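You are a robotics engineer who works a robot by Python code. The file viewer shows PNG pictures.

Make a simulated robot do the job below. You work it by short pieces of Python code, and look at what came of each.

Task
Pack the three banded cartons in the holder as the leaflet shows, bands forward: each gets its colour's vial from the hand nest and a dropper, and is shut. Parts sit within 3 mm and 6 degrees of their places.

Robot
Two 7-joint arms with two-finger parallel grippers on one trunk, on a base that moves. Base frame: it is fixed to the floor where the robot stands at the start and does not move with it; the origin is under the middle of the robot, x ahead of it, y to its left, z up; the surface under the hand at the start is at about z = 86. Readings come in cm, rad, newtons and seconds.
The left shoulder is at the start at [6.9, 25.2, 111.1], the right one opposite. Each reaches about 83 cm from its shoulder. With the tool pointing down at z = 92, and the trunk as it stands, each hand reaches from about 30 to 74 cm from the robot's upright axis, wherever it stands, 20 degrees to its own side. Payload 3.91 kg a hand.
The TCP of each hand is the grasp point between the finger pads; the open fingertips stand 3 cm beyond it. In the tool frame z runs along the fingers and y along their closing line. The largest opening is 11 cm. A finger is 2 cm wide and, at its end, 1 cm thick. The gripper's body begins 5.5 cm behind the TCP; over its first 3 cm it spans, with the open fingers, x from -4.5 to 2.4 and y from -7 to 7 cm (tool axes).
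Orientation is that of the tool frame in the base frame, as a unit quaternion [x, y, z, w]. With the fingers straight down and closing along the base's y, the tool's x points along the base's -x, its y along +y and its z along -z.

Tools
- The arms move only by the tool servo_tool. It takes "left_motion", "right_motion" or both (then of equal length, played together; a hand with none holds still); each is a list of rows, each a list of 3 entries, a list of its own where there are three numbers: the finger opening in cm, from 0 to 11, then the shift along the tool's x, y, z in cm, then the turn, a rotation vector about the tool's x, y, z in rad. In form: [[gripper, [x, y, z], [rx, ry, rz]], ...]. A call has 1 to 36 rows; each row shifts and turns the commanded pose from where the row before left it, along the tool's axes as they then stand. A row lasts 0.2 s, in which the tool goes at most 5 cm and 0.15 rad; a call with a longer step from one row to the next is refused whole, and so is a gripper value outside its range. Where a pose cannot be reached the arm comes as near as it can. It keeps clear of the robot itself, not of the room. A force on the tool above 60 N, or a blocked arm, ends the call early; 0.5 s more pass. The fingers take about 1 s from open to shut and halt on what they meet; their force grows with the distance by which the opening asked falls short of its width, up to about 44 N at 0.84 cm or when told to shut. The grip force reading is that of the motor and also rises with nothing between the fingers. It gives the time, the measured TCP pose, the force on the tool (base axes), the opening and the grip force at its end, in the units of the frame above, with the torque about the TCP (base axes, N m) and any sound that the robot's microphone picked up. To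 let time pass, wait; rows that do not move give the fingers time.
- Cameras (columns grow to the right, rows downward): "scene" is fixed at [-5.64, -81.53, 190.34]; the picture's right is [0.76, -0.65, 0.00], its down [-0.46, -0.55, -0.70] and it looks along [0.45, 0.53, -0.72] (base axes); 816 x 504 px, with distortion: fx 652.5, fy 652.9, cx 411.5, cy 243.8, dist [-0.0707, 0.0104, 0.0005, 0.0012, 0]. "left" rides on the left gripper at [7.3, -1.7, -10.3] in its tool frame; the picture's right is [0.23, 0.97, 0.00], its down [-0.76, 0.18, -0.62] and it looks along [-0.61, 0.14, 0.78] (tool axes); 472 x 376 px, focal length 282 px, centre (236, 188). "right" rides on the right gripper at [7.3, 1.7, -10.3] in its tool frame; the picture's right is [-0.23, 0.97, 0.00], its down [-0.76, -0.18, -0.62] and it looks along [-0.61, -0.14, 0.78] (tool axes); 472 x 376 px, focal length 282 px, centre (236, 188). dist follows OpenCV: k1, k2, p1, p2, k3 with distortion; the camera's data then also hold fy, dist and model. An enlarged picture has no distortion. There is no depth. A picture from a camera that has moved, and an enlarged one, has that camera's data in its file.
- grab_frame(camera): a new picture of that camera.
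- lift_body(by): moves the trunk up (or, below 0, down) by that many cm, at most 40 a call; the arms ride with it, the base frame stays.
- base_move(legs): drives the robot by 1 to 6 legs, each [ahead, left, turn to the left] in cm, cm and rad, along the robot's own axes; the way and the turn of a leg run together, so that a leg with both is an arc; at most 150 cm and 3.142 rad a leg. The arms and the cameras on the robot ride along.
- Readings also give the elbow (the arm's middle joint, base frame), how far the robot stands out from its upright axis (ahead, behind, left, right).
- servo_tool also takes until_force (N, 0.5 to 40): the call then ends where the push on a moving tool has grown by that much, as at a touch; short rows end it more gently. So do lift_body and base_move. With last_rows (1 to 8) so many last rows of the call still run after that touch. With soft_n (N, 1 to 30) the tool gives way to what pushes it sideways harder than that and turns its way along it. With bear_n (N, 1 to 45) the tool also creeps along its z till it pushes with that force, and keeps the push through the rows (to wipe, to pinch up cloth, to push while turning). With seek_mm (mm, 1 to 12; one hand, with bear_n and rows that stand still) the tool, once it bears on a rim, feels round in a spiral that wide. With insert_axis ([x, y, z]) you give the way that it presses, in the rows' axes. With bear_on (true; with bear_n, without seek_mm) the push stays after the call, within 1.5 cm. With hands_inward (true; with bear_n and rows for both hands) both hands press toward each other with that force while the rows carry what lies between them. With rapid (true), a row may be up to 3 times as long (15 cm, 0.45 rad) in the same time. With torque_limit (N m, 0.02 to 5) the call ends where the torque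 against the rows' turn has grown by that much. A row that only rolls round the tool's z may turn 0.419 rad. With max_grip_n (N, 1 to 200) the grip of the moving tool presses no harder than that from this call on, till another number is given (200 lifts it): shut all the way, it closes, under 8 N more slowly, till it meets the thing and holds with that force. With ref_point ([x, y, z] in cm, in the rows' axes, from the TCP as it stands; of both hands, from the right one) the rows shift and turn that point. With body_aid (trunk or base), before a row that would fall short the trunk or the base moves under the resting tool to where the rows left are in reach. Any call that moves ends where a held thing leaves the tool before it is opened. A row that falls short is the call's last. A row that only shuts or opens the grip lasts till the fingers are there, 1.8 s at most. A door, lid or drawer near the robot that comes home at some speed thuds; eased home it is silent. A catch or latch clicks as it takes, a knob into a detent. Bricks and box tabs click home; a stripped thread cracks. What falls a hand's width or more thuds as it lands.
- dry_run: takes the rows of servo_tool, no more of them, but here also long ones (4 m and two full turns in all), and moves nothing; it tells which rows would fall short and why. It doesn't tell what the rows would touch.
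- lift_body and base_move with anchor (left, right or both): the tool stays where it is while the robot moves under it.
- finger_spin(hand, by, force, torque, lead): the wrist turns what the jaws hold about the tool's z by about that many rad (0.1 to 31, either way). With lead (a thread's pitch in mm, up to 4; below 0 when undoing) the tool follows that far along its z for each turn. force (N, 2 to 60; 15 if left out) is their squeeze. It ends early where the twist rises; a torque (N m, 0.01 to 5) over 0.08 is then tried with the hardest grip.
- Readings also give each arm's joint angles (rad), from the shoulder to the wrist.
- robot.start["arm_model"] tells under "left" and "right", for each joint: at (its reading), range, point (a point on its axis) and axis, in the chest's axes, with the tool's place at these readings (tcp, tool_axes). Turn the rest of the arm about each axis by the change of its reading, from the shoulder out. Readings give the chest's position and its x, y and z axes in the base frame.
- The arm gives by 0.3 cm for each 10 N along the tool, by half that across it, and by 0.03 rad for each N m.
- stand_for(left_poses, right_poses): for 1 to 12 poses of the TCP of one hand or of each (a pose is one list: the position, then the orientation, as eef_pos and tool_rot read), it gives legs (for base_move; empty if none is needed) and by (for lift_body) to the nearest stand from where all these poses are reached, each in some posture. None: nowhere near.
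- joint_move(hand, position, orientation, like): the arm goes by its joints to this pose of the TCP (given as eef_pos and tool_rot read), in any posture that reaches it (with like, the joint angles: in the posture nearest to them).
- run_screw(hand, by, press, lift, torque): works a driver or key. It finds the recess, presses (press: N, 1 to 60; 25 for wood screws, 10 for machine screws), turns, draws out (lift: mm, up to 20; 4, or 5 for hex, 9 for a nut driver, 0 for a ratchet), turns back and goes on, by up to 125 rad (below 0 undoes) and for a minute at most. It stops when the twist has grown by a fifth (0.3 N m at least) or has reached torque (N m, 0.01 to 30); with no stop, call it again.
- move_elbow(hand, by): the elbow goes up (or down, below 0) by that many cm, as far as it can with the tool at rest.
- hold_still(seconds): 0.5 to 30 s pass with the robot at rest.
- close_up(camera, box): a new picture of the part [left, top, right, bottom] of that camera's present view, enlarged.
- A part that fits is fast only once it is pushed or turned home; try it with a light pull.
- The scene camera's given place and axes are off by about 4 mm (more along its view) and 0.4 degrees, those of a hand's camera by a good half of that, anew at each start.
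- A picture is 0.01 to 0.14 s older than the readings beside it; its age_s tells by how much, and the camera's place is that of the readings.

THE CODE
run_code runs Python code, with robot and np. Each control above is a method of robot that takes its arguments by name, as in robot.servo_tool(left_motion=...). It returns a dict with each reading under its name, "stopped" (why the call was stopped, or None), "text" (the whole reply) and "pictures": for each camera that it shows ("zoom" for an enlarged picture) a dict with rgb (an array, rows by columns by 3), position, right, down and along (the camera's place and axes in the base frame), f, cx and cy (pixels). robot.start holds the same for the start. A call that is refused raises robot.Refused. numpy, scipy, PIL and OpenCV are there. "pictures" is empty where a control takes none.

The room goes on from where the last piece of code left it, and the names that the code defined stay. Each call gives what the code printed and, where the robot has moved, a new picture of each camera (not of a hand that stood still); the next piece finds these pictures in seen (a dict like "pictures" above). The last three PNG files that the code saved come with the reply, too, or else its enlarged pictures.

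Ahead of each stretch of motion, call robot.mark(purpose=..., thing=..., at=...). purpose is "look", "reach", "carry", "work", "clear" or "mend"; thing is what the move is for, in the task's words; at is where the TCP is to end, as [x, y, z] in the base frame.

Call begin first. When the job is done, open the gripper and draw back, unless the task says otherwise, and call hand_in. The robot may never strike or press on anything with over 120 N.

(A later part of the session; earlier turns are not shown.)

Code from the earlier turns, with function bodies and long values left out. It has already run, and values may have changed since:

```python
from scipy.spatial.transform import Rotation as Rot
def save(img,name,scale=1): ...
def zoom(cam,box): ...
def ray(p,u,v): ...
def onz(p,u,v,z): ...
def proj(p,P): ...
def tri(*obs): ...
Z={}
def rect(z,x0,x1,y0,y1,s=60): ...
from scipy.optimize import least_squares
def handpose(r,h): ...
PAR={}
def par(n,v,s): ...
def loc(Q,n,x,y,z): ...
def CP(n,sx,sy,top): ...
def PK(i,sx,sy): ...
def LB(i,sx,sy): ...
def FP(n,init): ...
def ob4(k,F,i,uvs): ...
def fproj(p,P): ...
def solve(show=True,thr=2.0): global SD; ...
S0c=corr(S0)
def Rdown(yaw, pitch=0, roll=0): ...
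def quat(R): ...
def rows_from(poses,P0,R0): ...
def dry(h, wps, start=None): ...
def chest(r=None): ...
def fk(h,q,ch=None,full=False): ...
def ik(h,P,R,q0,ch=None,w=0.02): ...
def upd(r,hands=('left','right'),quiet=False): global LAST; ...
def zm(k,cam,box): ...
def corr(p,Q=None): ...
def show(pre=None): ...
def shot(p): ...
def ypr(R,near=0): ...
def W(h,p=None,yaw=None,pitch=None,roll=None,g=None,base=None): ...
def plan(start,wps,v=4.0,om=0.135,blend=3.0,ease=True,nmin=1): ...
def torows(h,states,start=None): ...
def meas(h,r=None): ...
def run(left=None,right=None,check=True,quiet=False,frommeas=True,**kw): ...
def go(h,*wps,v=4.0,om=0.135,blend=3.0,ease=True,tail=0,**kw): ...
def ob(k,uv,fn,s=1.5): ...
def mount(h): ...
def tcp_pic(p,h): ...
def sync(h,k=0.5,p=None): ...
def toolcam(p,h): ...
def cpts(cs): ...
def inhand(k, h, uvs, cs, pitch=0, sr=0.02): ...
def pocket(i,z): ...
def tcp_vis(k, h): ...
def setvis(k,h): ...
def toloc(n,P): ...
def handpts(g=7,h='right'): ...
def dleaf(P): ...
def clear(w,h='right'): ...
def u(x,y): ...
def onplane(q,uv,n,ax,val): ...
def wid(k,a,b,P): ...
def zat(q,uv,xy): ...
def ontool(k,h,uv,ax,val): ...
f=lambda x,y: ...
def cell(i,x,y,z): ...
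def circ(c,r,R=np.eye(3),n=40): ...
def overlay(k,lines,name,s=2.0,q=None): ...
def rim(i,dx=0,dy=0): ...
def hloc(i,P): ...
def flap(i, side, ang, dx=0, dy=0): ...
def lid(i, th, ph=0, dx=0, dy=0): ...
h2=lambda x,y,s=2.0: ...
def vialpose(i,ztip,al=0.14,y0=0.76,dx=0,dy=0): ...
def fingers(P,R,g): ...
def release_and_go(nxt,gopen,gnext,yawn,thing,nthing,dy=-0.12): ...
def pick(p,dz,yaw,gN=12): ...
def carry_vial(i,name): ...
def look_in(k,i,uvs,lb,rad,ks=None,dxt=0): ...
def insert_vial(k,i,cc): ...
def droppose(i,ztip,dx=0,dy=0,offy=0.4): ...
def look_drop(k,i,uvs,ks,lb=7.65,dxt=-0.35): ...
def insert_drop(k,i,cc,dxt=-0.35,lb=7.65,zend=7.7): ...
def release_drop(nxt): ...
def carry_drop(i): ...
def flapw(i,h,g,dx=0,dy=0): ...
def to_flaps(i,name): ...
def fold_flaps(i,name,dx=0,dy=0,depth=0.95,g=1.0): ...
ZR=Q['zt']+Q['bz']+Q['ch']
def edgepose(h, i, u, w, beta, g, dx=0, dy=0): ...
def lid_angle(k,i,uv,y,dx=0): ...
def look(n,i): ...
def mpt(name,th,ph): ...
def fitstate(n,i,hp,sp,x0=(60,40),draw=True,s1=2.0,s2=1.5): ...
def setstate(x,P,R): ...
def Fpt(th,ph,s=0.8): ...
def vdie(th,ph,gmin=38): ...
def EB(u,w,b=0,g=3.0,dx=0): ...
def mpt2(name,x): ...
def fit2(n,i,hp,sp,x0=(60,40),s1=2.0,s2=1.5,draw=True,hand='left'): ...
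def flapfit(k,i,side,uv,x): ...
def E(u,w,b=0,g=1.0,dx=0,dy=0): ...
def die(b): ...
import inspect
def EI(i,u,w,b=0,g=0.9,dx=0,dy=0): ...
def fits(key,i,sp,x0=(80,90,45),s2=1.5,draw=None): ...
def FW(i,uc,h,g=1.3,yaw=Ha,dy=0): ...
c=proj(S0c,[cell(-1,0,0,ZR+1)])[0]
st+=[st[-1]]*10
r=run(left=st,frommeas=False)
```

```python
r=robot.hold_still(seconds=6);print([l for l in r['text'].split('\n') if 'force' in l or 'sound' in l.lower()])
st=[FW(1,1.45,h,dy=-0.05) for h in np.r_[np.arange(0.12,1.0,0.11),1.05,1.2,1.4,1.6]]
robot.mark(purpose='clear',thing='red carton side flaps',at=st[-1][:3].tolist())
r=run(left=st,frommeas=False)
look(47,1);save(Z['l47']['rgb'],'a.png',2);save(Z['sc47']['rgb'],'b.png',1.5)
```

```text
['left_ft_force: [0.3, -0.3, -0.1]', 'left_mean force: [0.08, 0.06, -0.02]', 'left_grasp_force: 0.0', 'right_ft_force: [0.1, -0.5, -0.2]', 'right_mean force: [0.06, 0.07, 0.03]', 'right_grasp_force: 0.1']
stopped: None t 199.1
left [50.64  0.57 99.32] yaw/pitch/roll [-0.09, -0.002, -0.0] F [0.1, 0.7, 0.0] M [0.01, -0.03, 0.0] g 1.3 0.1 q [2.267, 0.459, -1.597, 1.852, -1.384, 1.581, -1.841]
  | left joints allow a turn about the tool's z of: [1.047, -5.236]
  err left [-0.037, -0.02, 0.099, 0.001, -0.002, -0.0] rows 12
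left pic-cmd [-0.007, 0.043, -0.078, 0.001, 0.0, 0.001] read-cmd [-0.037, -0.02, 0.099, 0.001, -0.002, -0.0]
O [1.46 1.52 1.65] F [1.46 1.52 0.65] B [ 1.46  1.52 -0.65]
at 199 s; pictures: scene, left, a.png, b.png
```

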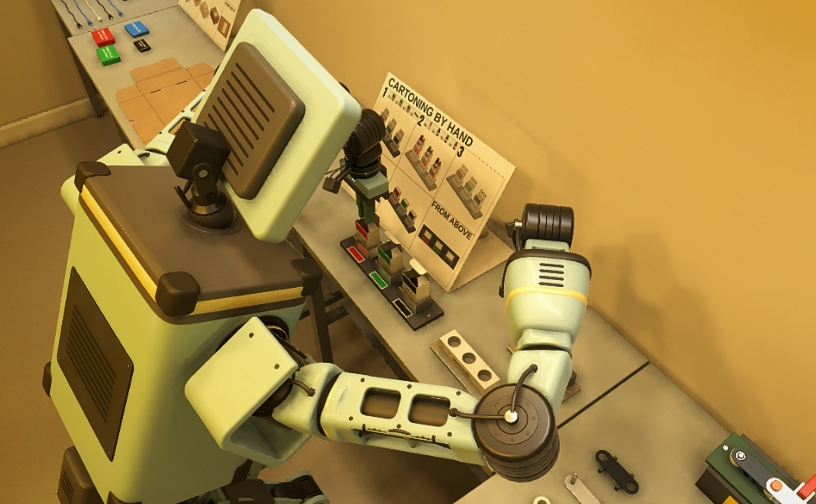

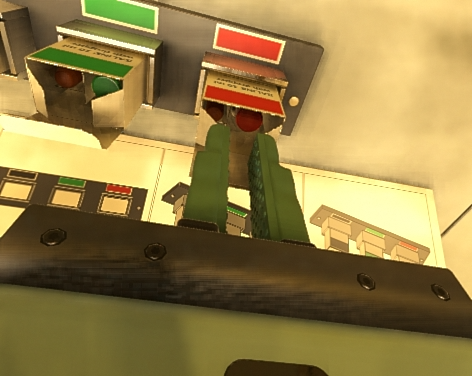

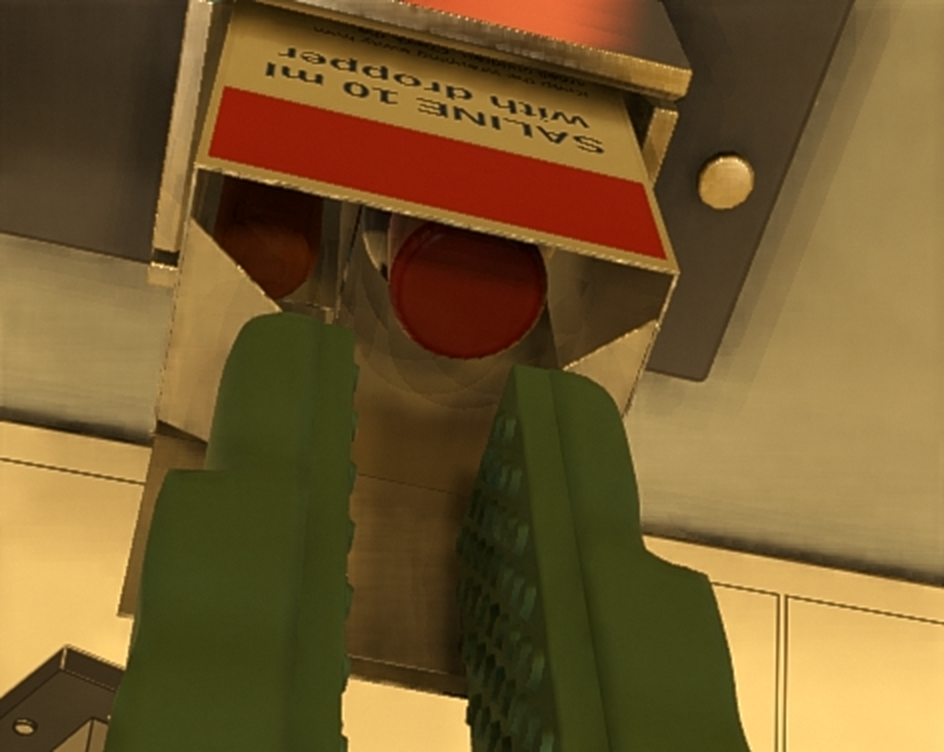

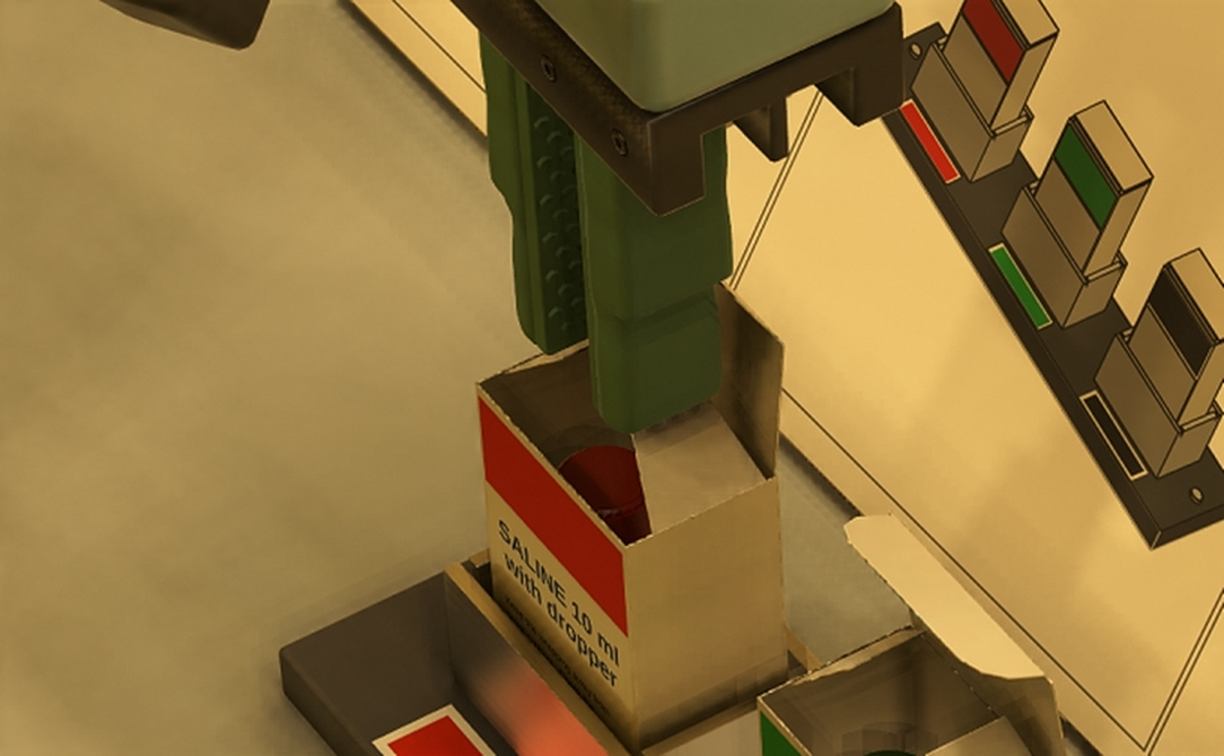

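```python
print(list(Z.keys()))
from PIL import Image, ImageDraw
ks=[k for k in Z if k[0]=='l' and k[1:].isdigit() and 20<=int(k[1:])<=40]
print(ks)
def montage(ks,name,cols=4,sc=0.8):
    ims=[Image.fromarray(Z[k]['rgb']) for k in ks];w,h=ims[0].size;w=int(w*sc);h=int(h*sc)
    M=Image.new('RGB',(w*cols,h*((len(ims)+cols-1)//cols)))
    for n,(k,im) in enumerate(zip(ks,ims)):
        im=im.resize((w,h));ImageDraw.Draw(im).text((5,5),k,fill=(255,0,255));M.paste(im,(w*(n%cols),h*(n//cols)))
    M.save(name)
montage(ks[-12:],'a.png')
```

```text
['r1', 'r2', 'r3', 'l1', 'l2', 'l3', 's1', 's2', 's3', 'lh1', 'lh2', 'lh3', 'sh1', 'rh1', 'sv', 'sg', 'sw', 'sw2', 'l4', 'sh2', 'l5', 'r4', 'r5', 'l6', 'lh4', 'lh5', 'sd', 'l7', 'l8', 'l9', 'l10', 'sc', 'l11', 'l12', 'l13', 'sc2', 'l14', 'sc3', 'r6', 'r7', 'r8', 'r9', 'sc4', 'r10', 'r11', 'r12', 'r13', 'r14', 'sc5', 'r15', 'r16', 'r17', 'r18', 'sc6', 'lf1', 'lf2', 'r19', 'sc7', 'r20', 'r21', 'sc8', 'r22', 'sc9', 'l15', 'r23', 'sc10', 'l16', 'r24', 'sc11', 'r25', 'sc12', 'r26', 'sc13', 'r27', 'sc14', 'r28', 'sc15', 'r29', 'sc16', 'r30', 'r31', 'sc17', 'r32', 'sc18', 'r33', 'sc19', 'r34', 'sc20', 'r35', 'r36', 'r37', 'sc21', 'sc22', 'r38', 'sc23', 'r39', 'l20', 'l21', 'l22', 'sc24', 'l23', 'sc25', 'l24', 'sc26', 'l25', 'l26', 'sc27', 'l27', 'sc28', 'l30', 'sc30', 'l31', 'sc31', 'l32', 'sc32', 'l33', 'sc33', 'l34', 'sc34', 'l35', 'sc35', 'l36', 'sc36', 'scx', 'l37', 'sc37', 'l38', 'sc38', 'sy', 'l39', 'sc39', 'l40', 'sc40', 'l41', 'sc41', 'sb41', 'l42', 'sc42', 'l43', 'sc43', 'l44', 'sc44', 'l45', 'sc45', 'sg45', 'lw45', 'sb45', 'l46', 'sc46', 'l47', 'sc47']
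['l20', 'l21', 'l22', 'l23', 'l24', 'l25', 'l26', 'l27', 'l30', 'l31', 'l32', 'l33', 'l34', 'l35', 'l36', 'l37', 'l38', 'l39', 'l40']
at 199 s; pictures: a.png
```

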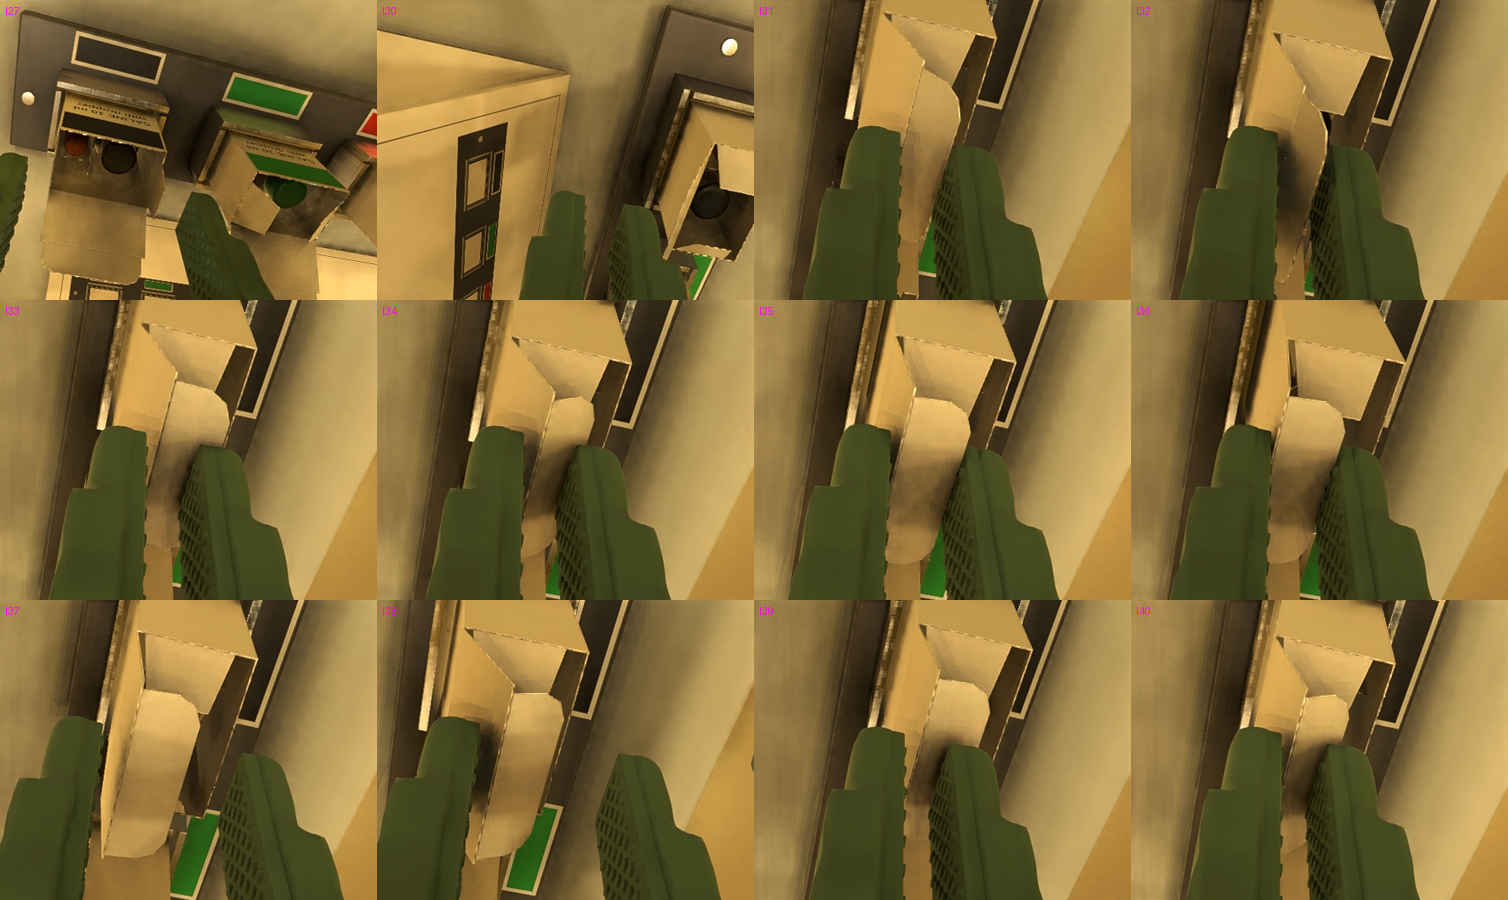

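```python
montage(['l20','l21','l22','l23','l24','l25','l26','l27'],'a.png',4,0.8)
montage(['sc24','sc25','sc26','sc27','sc28','sc33','sc34','sc35','sc36'],'b.png',3,0.6)
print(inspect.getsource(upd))
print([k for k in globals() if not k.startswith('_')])
```

```text
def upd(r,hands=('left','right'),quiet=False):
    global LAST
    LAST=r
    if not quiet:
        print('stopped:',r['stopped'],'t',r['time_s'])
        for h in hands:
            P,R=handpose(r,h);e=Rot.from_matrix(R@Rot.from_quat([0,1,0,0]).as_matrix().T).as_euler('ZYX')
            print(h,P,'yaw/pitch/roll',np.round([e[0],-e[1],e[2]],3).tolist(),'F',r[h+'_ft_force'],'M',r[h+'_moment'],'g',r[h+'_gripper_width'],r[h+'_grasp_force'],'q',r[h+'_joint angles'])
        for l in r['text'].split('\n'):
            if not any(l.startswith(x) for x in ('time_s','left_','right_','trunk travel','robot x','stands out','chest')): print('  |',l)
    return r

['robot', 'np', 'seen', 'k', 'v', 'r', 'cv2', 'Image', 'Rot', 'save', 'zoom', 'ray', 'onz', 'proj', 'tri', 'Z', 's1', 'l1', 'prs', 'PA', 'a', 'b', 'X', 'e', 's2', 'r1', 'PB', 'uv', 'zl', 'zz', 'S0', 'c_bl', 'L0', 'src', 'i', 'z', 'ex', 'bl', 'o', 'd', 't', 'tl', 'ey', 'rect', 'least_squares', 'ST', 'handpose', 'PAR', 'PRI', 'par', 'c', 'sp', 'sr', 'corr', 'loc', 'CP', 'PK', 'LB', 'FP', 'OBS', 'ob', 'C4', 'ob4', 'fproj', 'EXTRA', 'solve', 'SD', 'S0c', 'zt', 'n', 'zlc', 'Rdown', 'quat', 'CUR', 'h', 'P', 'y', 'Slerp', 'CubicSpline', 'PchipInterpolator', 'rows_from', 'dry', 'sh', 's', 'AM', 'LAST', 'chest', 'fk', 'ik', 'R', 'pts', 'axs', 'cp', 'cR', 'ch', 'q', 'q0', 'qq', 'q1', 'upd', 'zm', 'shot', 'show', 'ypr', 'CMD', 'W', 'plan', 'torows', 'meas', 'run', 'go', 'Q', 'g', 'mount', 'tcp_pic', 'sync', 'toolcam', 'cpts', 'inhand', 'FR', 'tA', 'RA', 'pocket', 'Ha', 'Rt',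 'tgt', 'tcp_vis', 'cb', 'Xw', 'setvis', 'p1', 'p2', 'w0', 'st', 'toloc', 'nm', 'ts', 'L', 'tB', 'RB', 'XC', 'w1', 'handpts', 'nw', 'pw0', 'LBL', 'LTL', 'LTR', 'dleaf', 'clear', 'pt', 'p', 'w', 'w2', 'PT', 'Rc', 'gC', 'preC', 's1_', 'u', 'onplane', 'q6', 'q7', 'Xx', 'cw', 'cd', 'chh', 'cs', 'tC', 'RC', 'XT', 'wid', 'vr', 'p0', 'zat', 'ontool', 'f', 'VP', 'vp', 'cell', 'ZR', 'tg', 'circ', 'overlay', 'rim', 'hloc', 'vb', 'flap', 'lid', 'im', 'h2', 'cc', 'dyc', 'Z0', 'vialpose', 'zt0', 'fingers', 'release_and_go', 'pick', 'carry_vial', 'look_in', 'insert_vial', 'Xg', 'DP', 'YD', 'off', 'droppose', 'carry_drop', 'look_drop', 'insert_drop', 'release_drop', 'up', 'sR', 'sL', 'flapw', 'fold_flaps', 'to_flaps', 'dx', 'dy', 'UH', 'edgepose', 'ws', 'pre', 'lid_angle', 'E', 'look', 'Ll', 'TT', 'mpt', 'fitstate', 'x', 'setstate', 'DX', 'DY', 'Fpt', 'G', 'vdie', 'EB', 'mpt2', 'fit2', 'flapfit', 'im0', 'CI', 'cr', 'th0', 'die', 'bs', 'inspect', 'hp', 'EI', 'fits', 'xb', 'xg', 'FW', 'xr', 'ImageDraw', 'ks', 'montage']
at 199 s; pictures: a.png, b.png
```

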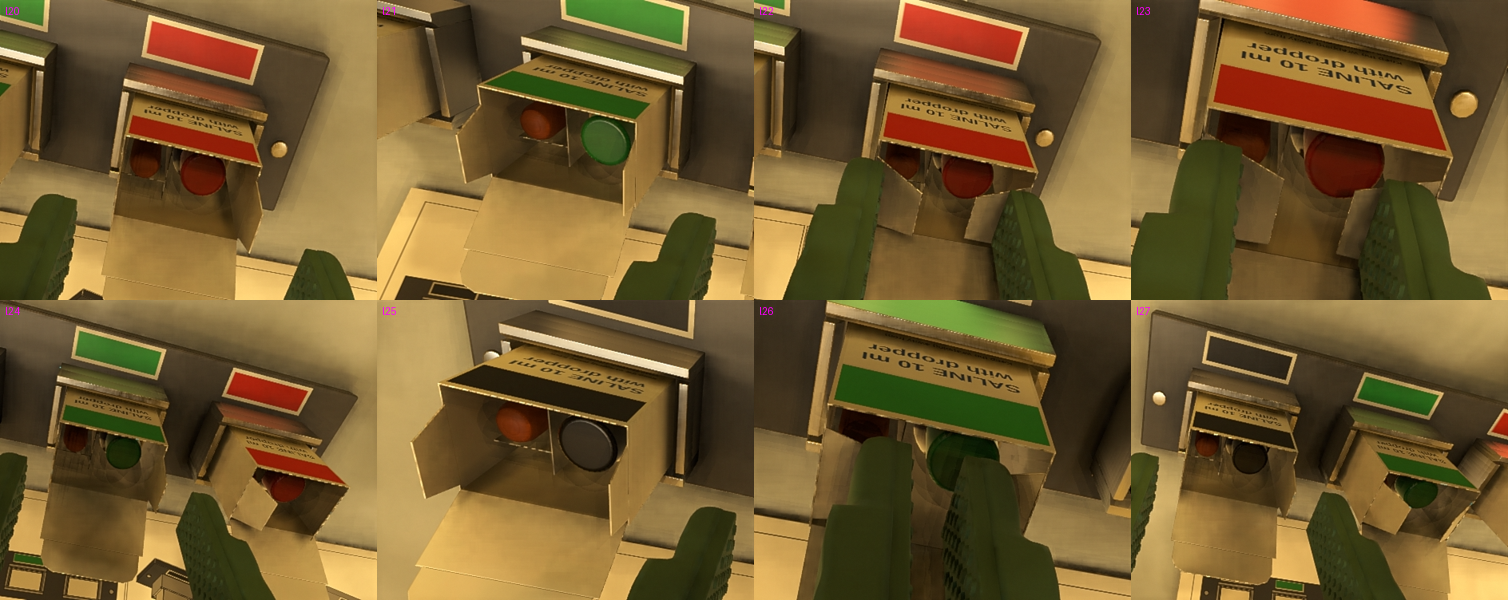

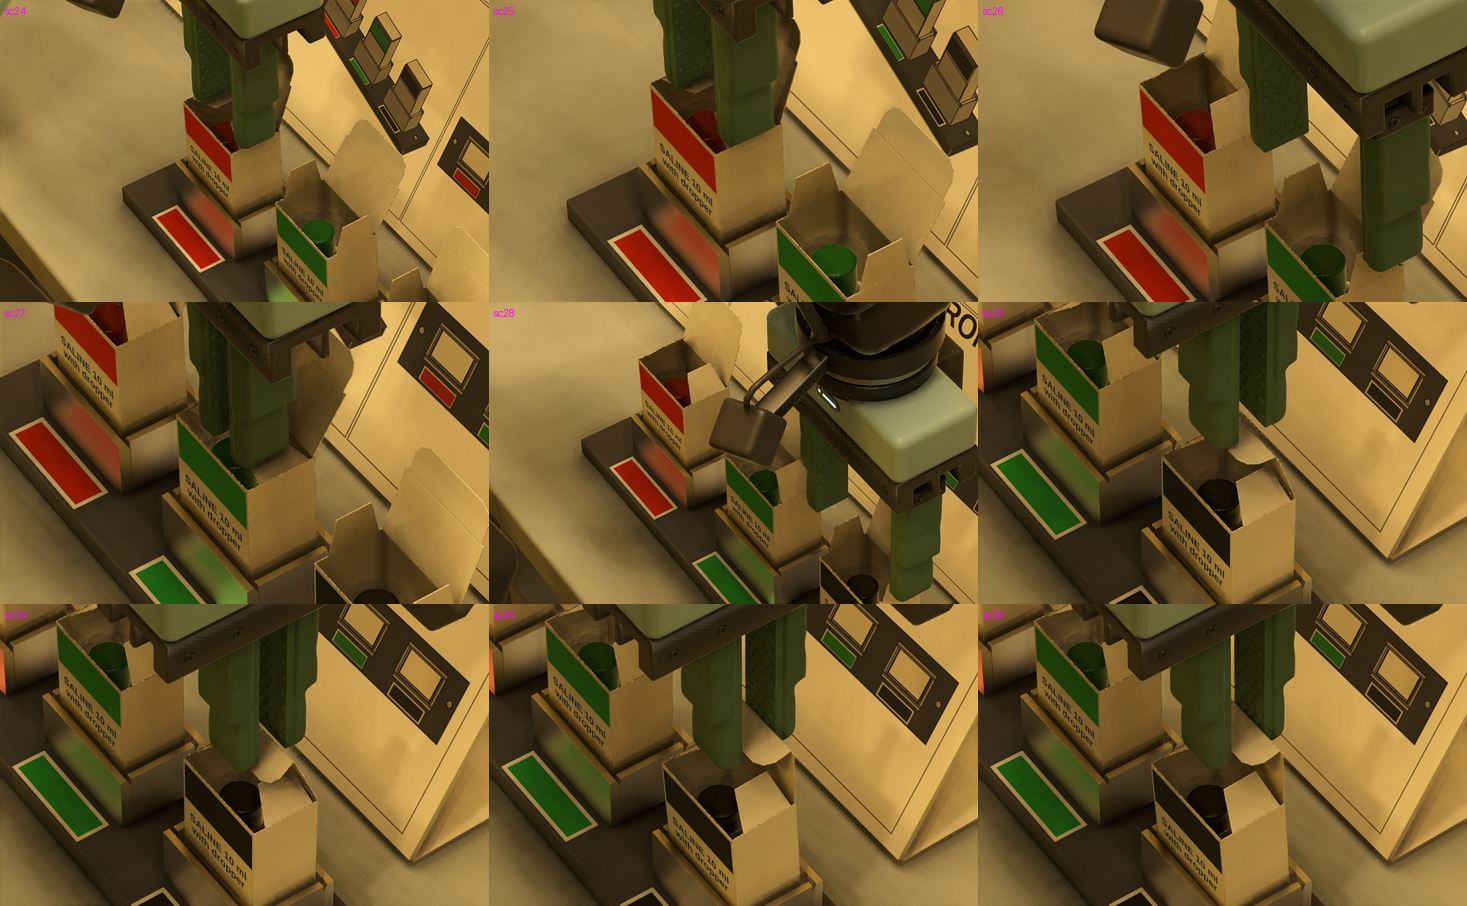

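```python
hp=dict(fn=(197,166),ff=(678,272),hn=(157,422),d0=(193,219))
sp=dict(fn=(626,546),hn=(779,476),ff=(477,385),cn=(784,344),d1=(636,434),d2=(712,402))
x,P,R=fit2(47,1,hp,sp,x0=(98,45));print(hloc(1,P))
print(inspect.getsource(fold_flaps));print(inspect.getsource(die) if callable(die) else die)
```

```text
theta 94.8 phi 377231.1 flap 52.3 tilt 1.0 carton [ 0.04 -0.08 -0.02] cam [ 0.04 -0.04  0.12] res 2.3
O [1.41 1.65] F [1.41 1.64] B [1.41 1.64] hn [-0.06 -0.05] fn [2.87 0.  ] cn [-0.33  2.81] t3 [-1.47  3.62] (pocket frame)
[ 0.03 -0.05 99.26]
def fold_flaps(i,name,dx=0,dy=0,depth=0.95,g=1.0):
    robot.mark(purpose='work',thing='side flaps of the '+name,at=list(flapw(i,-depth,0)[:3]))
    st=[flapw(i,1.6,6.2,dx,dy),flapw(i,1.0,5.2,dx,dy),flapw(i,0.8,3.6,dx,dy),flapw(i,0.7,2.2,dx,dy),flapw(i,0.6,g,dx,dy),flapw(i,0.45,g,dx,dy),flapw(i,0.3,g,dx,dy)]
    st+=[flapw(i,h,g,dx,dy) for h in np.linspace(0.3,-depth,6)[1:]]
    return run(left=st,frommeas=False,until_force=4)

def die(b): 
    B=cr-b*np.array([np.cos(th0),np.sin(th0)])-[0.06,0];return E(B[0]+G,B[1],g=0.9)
at 199 s; pictures: a.png, b.png
```

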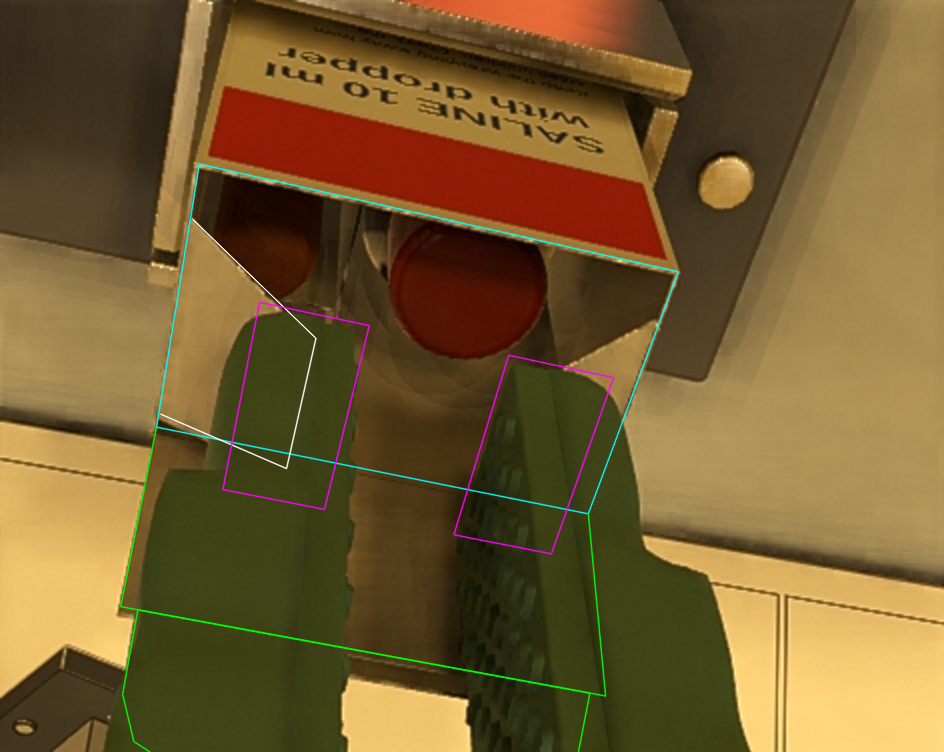

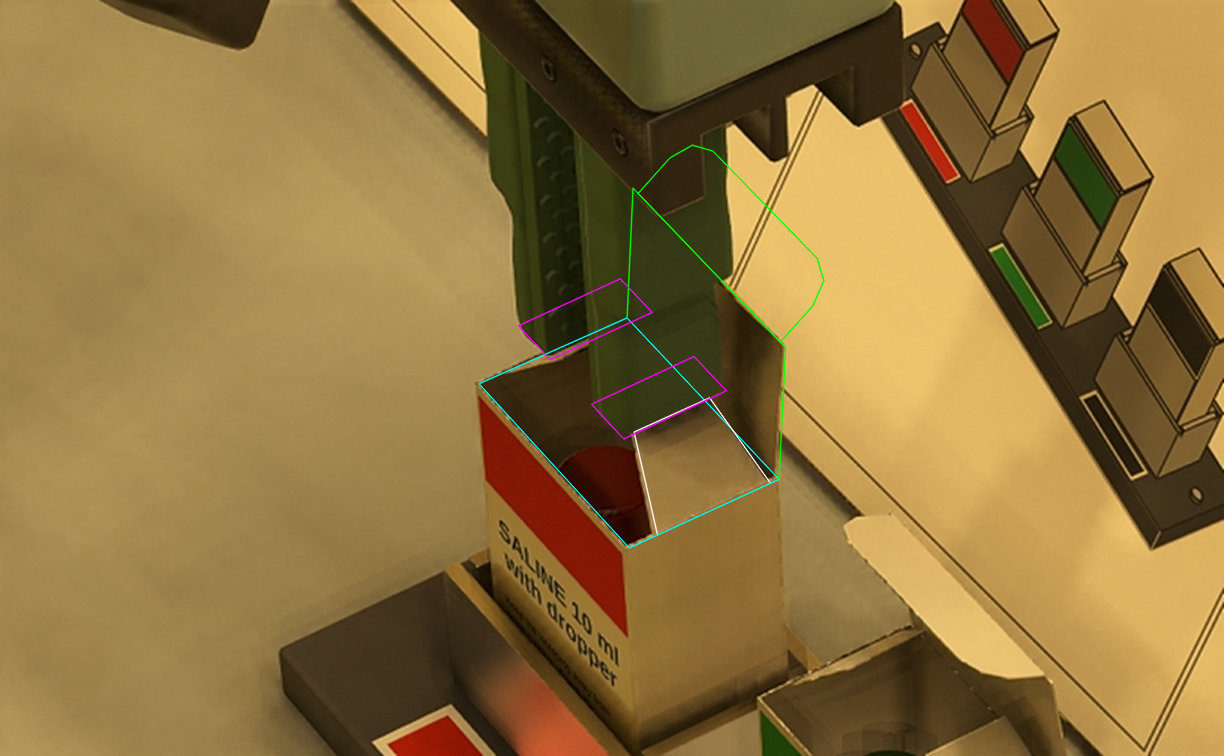

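```python
save(Z['l37']['rgb'],'a.png',2);save(Z['l38']['rgb'],'b.png',2);save(Z['l26']['rgb'],'c.png',2)
```

```text
at 199 s; pictures: a.png, b.png, c.png
```

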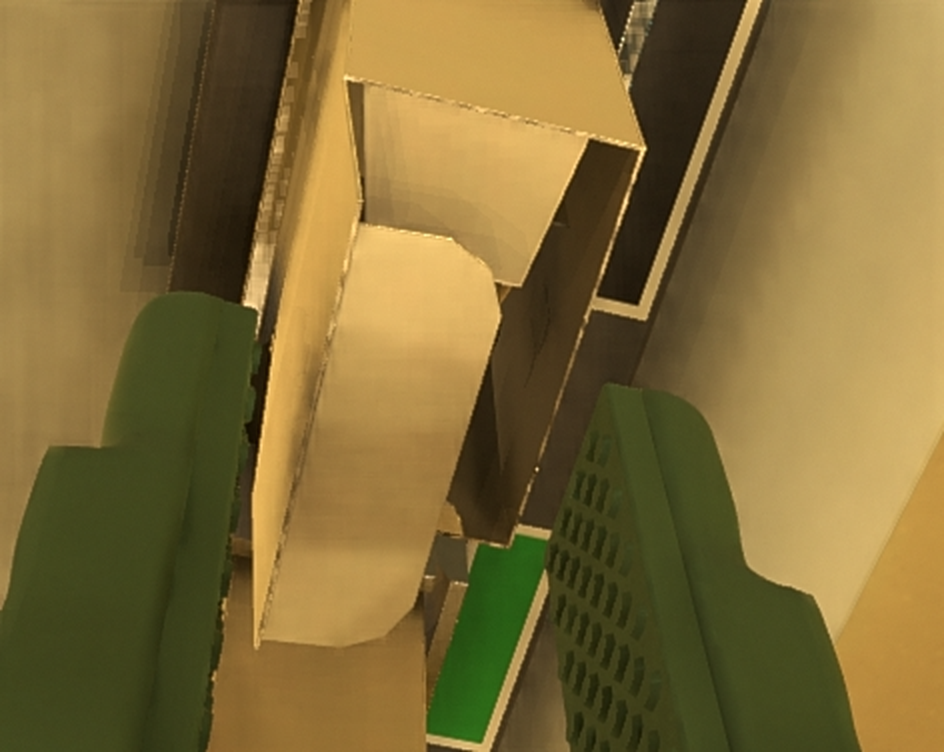

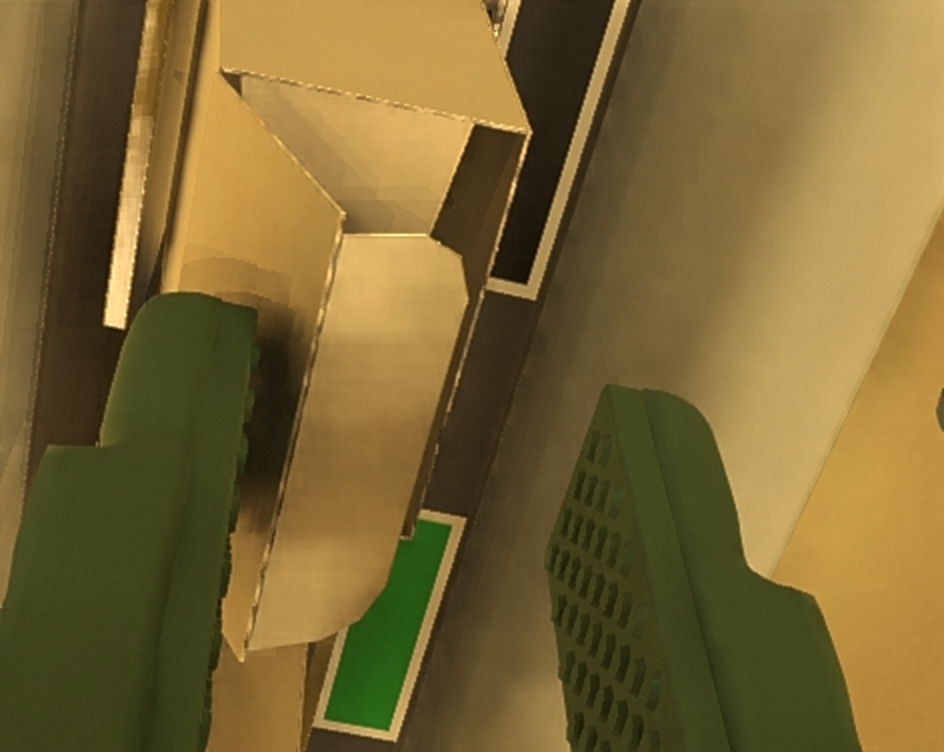

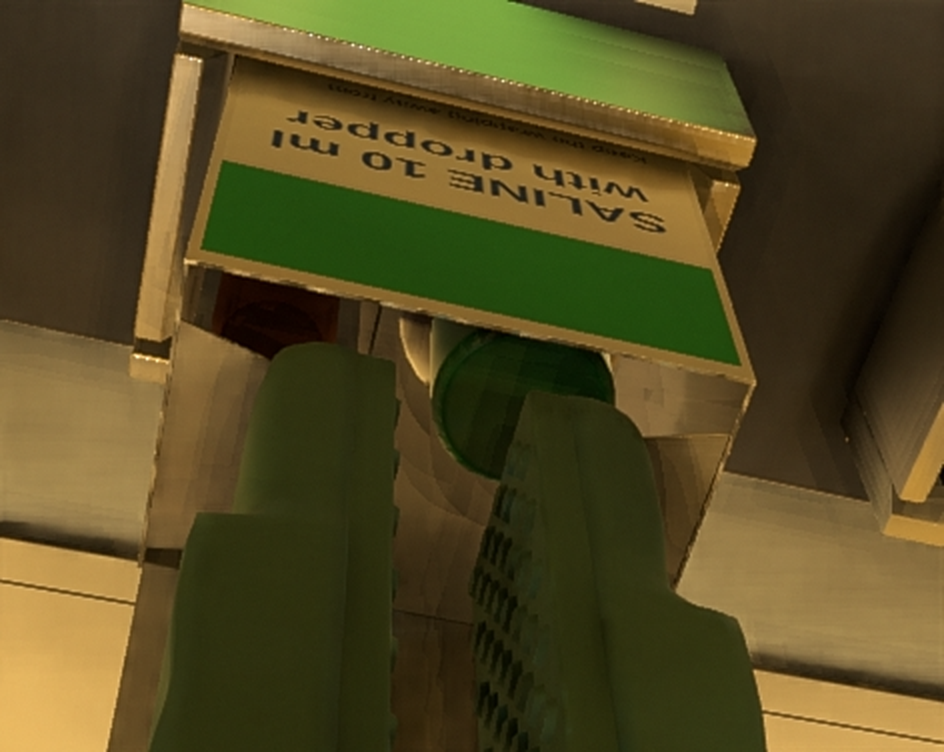

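```python
DATA={'l37':(-1,dict(hn=(345,76),fn=(645,149),ff=(513,545),d3=(363,81),d0=(588,138),d1=(522,287))),
'l41':(0,dict(hn=(845,158),hf=(703,523),ff=(908,562),d3=(857,162),d2=(862,315),e3=(718,525),e2=(783,495),e1=(900,516),e0=(872,553))),
'l43':(1,dict(hn=(758,144),hf=(623,517),ff=(843,561),d3=(773,150),d2=(787,298),d1=(923,326),e3=(637,519),e2=(684,504),e1=(822,529),e0=(808,552)))}
def fpt(k,an,af,shape):
    Lf,x0,x1,x2,x3=shape;w=PAR['cw']/2-0.02
    if k[0] in 'de' and k[1].isdigit():
        xx,t=[(x0,0),(x1,1),(x2,1),(x3,0)][int(k[1])];s=-1 if k[0]=='d' else 1;a=an if s<0 else af
        return np.array([xx,s*(w-t*Lf*np.sin(a)),t*Lf*np.cos(a)])
    return mpt(k,0,0)
def f(v):
    r=[];shape=v[:5]
    for n,(key,(ci,pk)) in enumerate(DATA.items()):
        y=v[5+6*n:11+6*n];q=corr(Z[key])
        for k,uv in pk.items():
            p=Rot.from_rotvec([0,0,y[5]]).apply(fpt(k,y[0],y[1],shape))+y[2:5]
            r.append(fproj(q,cell(ci,p[0],p[1],ZR+p[2]))-h2(*uv,2.0))
        r.append([(y[1]-y[0])/2,y[5]/0.02,y[4]/0.1])
    return np.concatenate(r)
s=least_squares(f,np.r_[1.7,-.91,-.48,1.0,1.3,np.tile([.8,.8,0,0,0,0],3)]);v=s.x
print(v[:5].round(2),np.abs(s.fun).max())
for n,k in enumerate(DATA): print(k,np.degrees(v[5+6*n:7+6*n]).round(1),v[7+6*n:11+6*n].round(2))
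SHAPE=v[:5].copy()
def flapedge(key,ci,pk,edges):
    q=corr(Z[key])
    def P(y,k):
        p=Rot.from_rotvec([0,0,y[5]]).apply(fpt(k,y[0],y[1],SHAPE))+y[2:5];return fproj(q,cell(ci,p[0],p[1],ZR+p[2]))
    def f(y):
        r=[P(y,k)-h2(*uv,2.0) for k,uv in pk.items()]
        for (a,b),uv in edges:
            A,B=P(y,a),P(y,b);d=(B-A)/np.linalg.norm(B-A);e=h2(*uv,2.0)-A;r.append([d[0]*e[1]-d[1]*e[0]])
        return np.r_[np.concatenate(r),(y[1]-y[0])/2,y[5]/0.02,y[4]/0.1]
    s=least_squares(f,[.8,.8,0,0,0,0]);print(key,np.degrees(s.x[:2]).round(1),s.x[2:].round(2),np.abs(s.fun).max().round(1));return s.x
flapedge('l47',1,dict(fn=(197,166),ff=(678,272),hn=(157,422),d0=(193,219),e0=(659,320)),[(('d0','d1'),(280,311)),(('e0','e1'),(566,370))])
flapedge('l45',1,dict(fn=(222,162),ff=(693,267),d0=(217,215),e0=(673,313)),[(('d0','d1'),(285,311)),(('e0','e1'),(590,377))])
flapedge('l46',1,dict(fn=(173,232),ff=(693,344),hn=(132,510),d0=(167,286),e0=(673,392)),[(('d0','d1'),(243,321))])
flapedge('l26',0,dict(fn=(187,262),ff=(755,382),hn=(143,563),d0=(180,320),e0=(733,434)),[(('d0','d1'),(270,358)),(('e0','e1'),(645,437))])
```

```text
[ 1.79 -0.92 -0.41  1.14  1.28] 4.601105253799972
l37 [33.8 33.8] [ 0.17 -0.09  0.03  0.01]
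l41 [36.8 45.7] [-0.18  0.1  -0.18  0.02]
l43 [30.9 39.6] [ 0.07  0.1  -0.08  0.01]
l47 [49.5 49. ] [-0.01 -0.03 -0.14 -0.  ] 3.1
l45 [39.3 41.1] [ 0.05  0.08 -0.13  0.  ] 1.3
l46 [97. 97.] [ 0.11  0.04 -0.04  0.  ] 1.1
l26 [100.6  94.8] [ 0.01 -0.    0.07  0.01] 1.3
at 199 s; pictures: none, as the robot has not moved
```

```python
sync('left',1.0)
st=[FW(1,1.42,h,g=0.9,dy=-0.08) for h in(1.2,0.85,0.5,0.22,0.02,-0.1,-0.18)]
st+=[st[-1]]*4
robot.mark(purpose='work',thing='red carton side flaps',at=st[-1][:3].tolist())
r=run(left=st,frommeas=False);print(r['left_mean force'])
look(48,1);save(Z['l48']['rgb'],'a.png',2);save(Z['sc48']['rgb'],'b.png',1.5)
```

```text
left pic-cmd [-0.007, 0.043, -0.078, 0.001, 0.0, 0.001] read-cmd [-0.037, -0.02, 0.099, 0.001, -0.002, -0.0]
stopped: None t 201.3
left [50.77  0.36 97.56] yaw/pitch/roll [-0.09, -0.002, -0.0] F [0.6, 0.9, -0.2] M [-0.01, 0.0, 0.01] g 0.81 0.1 q [2.239, 0.457, -1.613, 1.859, -1.415, 1.56, -1.834]
  | left joints allow a turn about the tool's z of: [1.047, -5.236]
  | heard: thud, thud
  err left [0.066, -0.198, 0.119, 0.001, -0.002, -0.0] rows 11
[0.16, 0.03, -0.04]
left pic-cmd [-0.044, -0.201, 0.091, -0.002, -0.001, -0.0] read-cmd [0.066, -0.198, 0.119, 0.001, -0.002, -0.0]
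O [ 1.45 -0.09  1.12] F [ 1.45 -0.09  0.12] B [ 1.45 -0.09 -0.69]
at 201 s; pictures: scene, left, a.png, b.png
```

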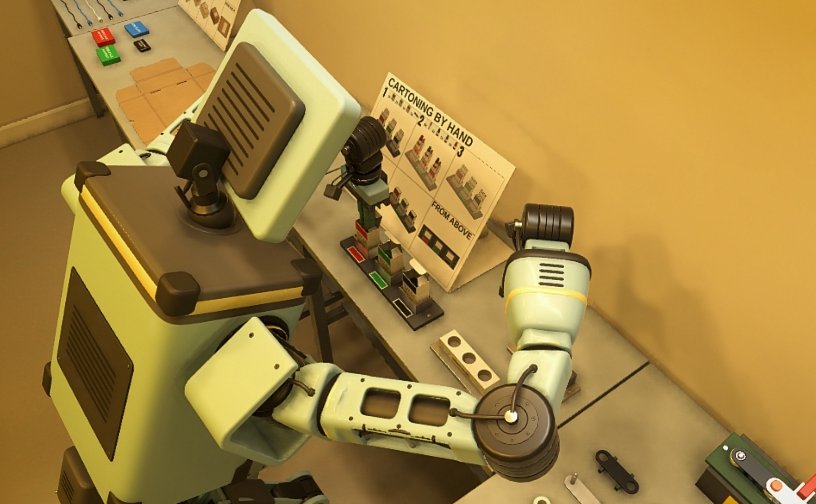

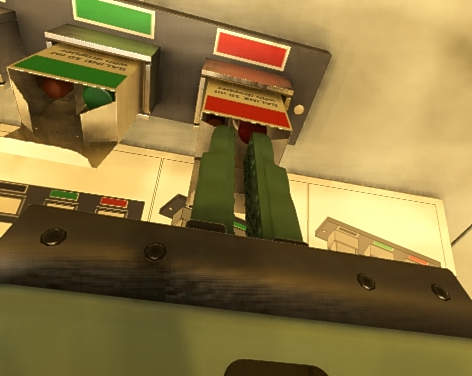

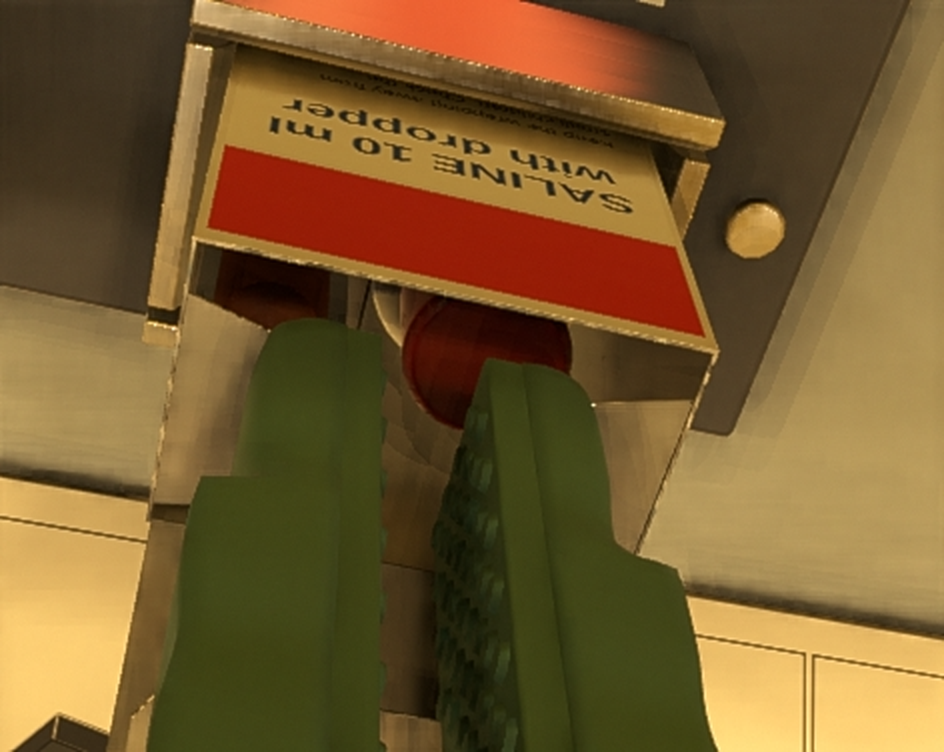

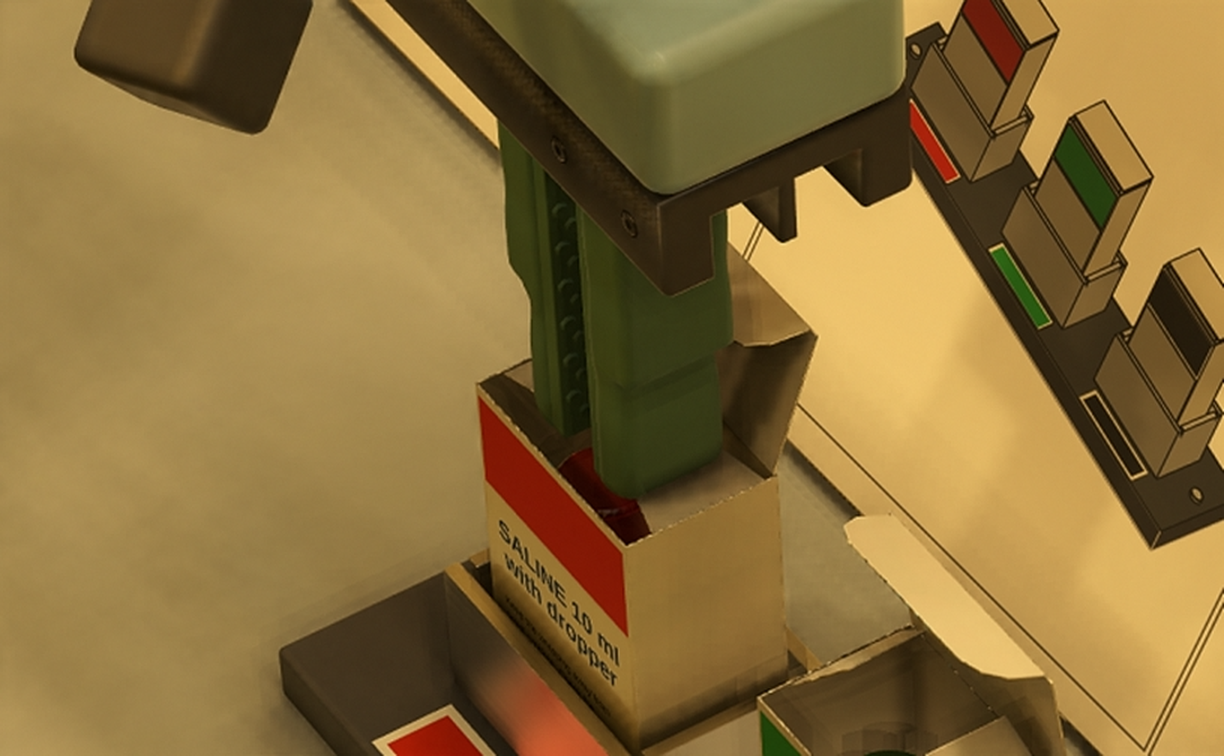

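```python
flapedge('l48',1,dict(fn=(194,238),ff=(718,351),hn=(148,518),d0=(186,294),e0=(697,400)),[(('d0','d1'),(272,329)),(('e0','e1'),(592,403))])
sync('left',1.0)
st=[FW(1,1.42,h,g=0.9,dy=-0.15) for h in(-0.18,-0.27,-0.34)]
st+=[st[-1]]*4
r=run(left=st,frommeas=False);print(r['left_mean force'])
look(49,1);save(Z['l49']['rgb'],'a.png',2);save(Z['sc49']['rgb'],'b.png',1.5)
```

```text
l48 [101.3  94.3] [-0.06 -0.2   0.02  0.  ] 0.8
left pic-cmd [-0.044, -0.201, 0.091, -0.002, -0.001, -0.0] read-cmd [0.066, -0.198, 0.119, 0.001, -0.002, -0.0]
stopped: None t 202.8
left [50.74  0.59 97.48] yaw/pitch/roll [-0.09, -0.002, -0.002] F [0.0, -0.6, 4.5] M [0.01, -0.03, -0.02] g 0.82 0.4 q [2.238, 0.463, -1.613, 1.862, -1.417, 1.559, -1.836]
  | left joints allow a turn about the tool's z of: [1.047, -5.236]
  err left [0.042, 0.102, 0.199, 0.001, -0.002, -0.002] rows 7
[0.12, -0.81, 3.97]
left pic-cmd [0.037, 0.269, 0.296, 0.001, -0.0, 0.0] read-cmd [0.042, 0.102, 0.199, 0.001, -0.002, -0.002]
O [ 1.41 -0.04  1.53] F [ 1.41 -0.04  0.53] B [ 1.41 -0.04 -0.29]
at 203 s; pictures: scene, a.png, b.png
```

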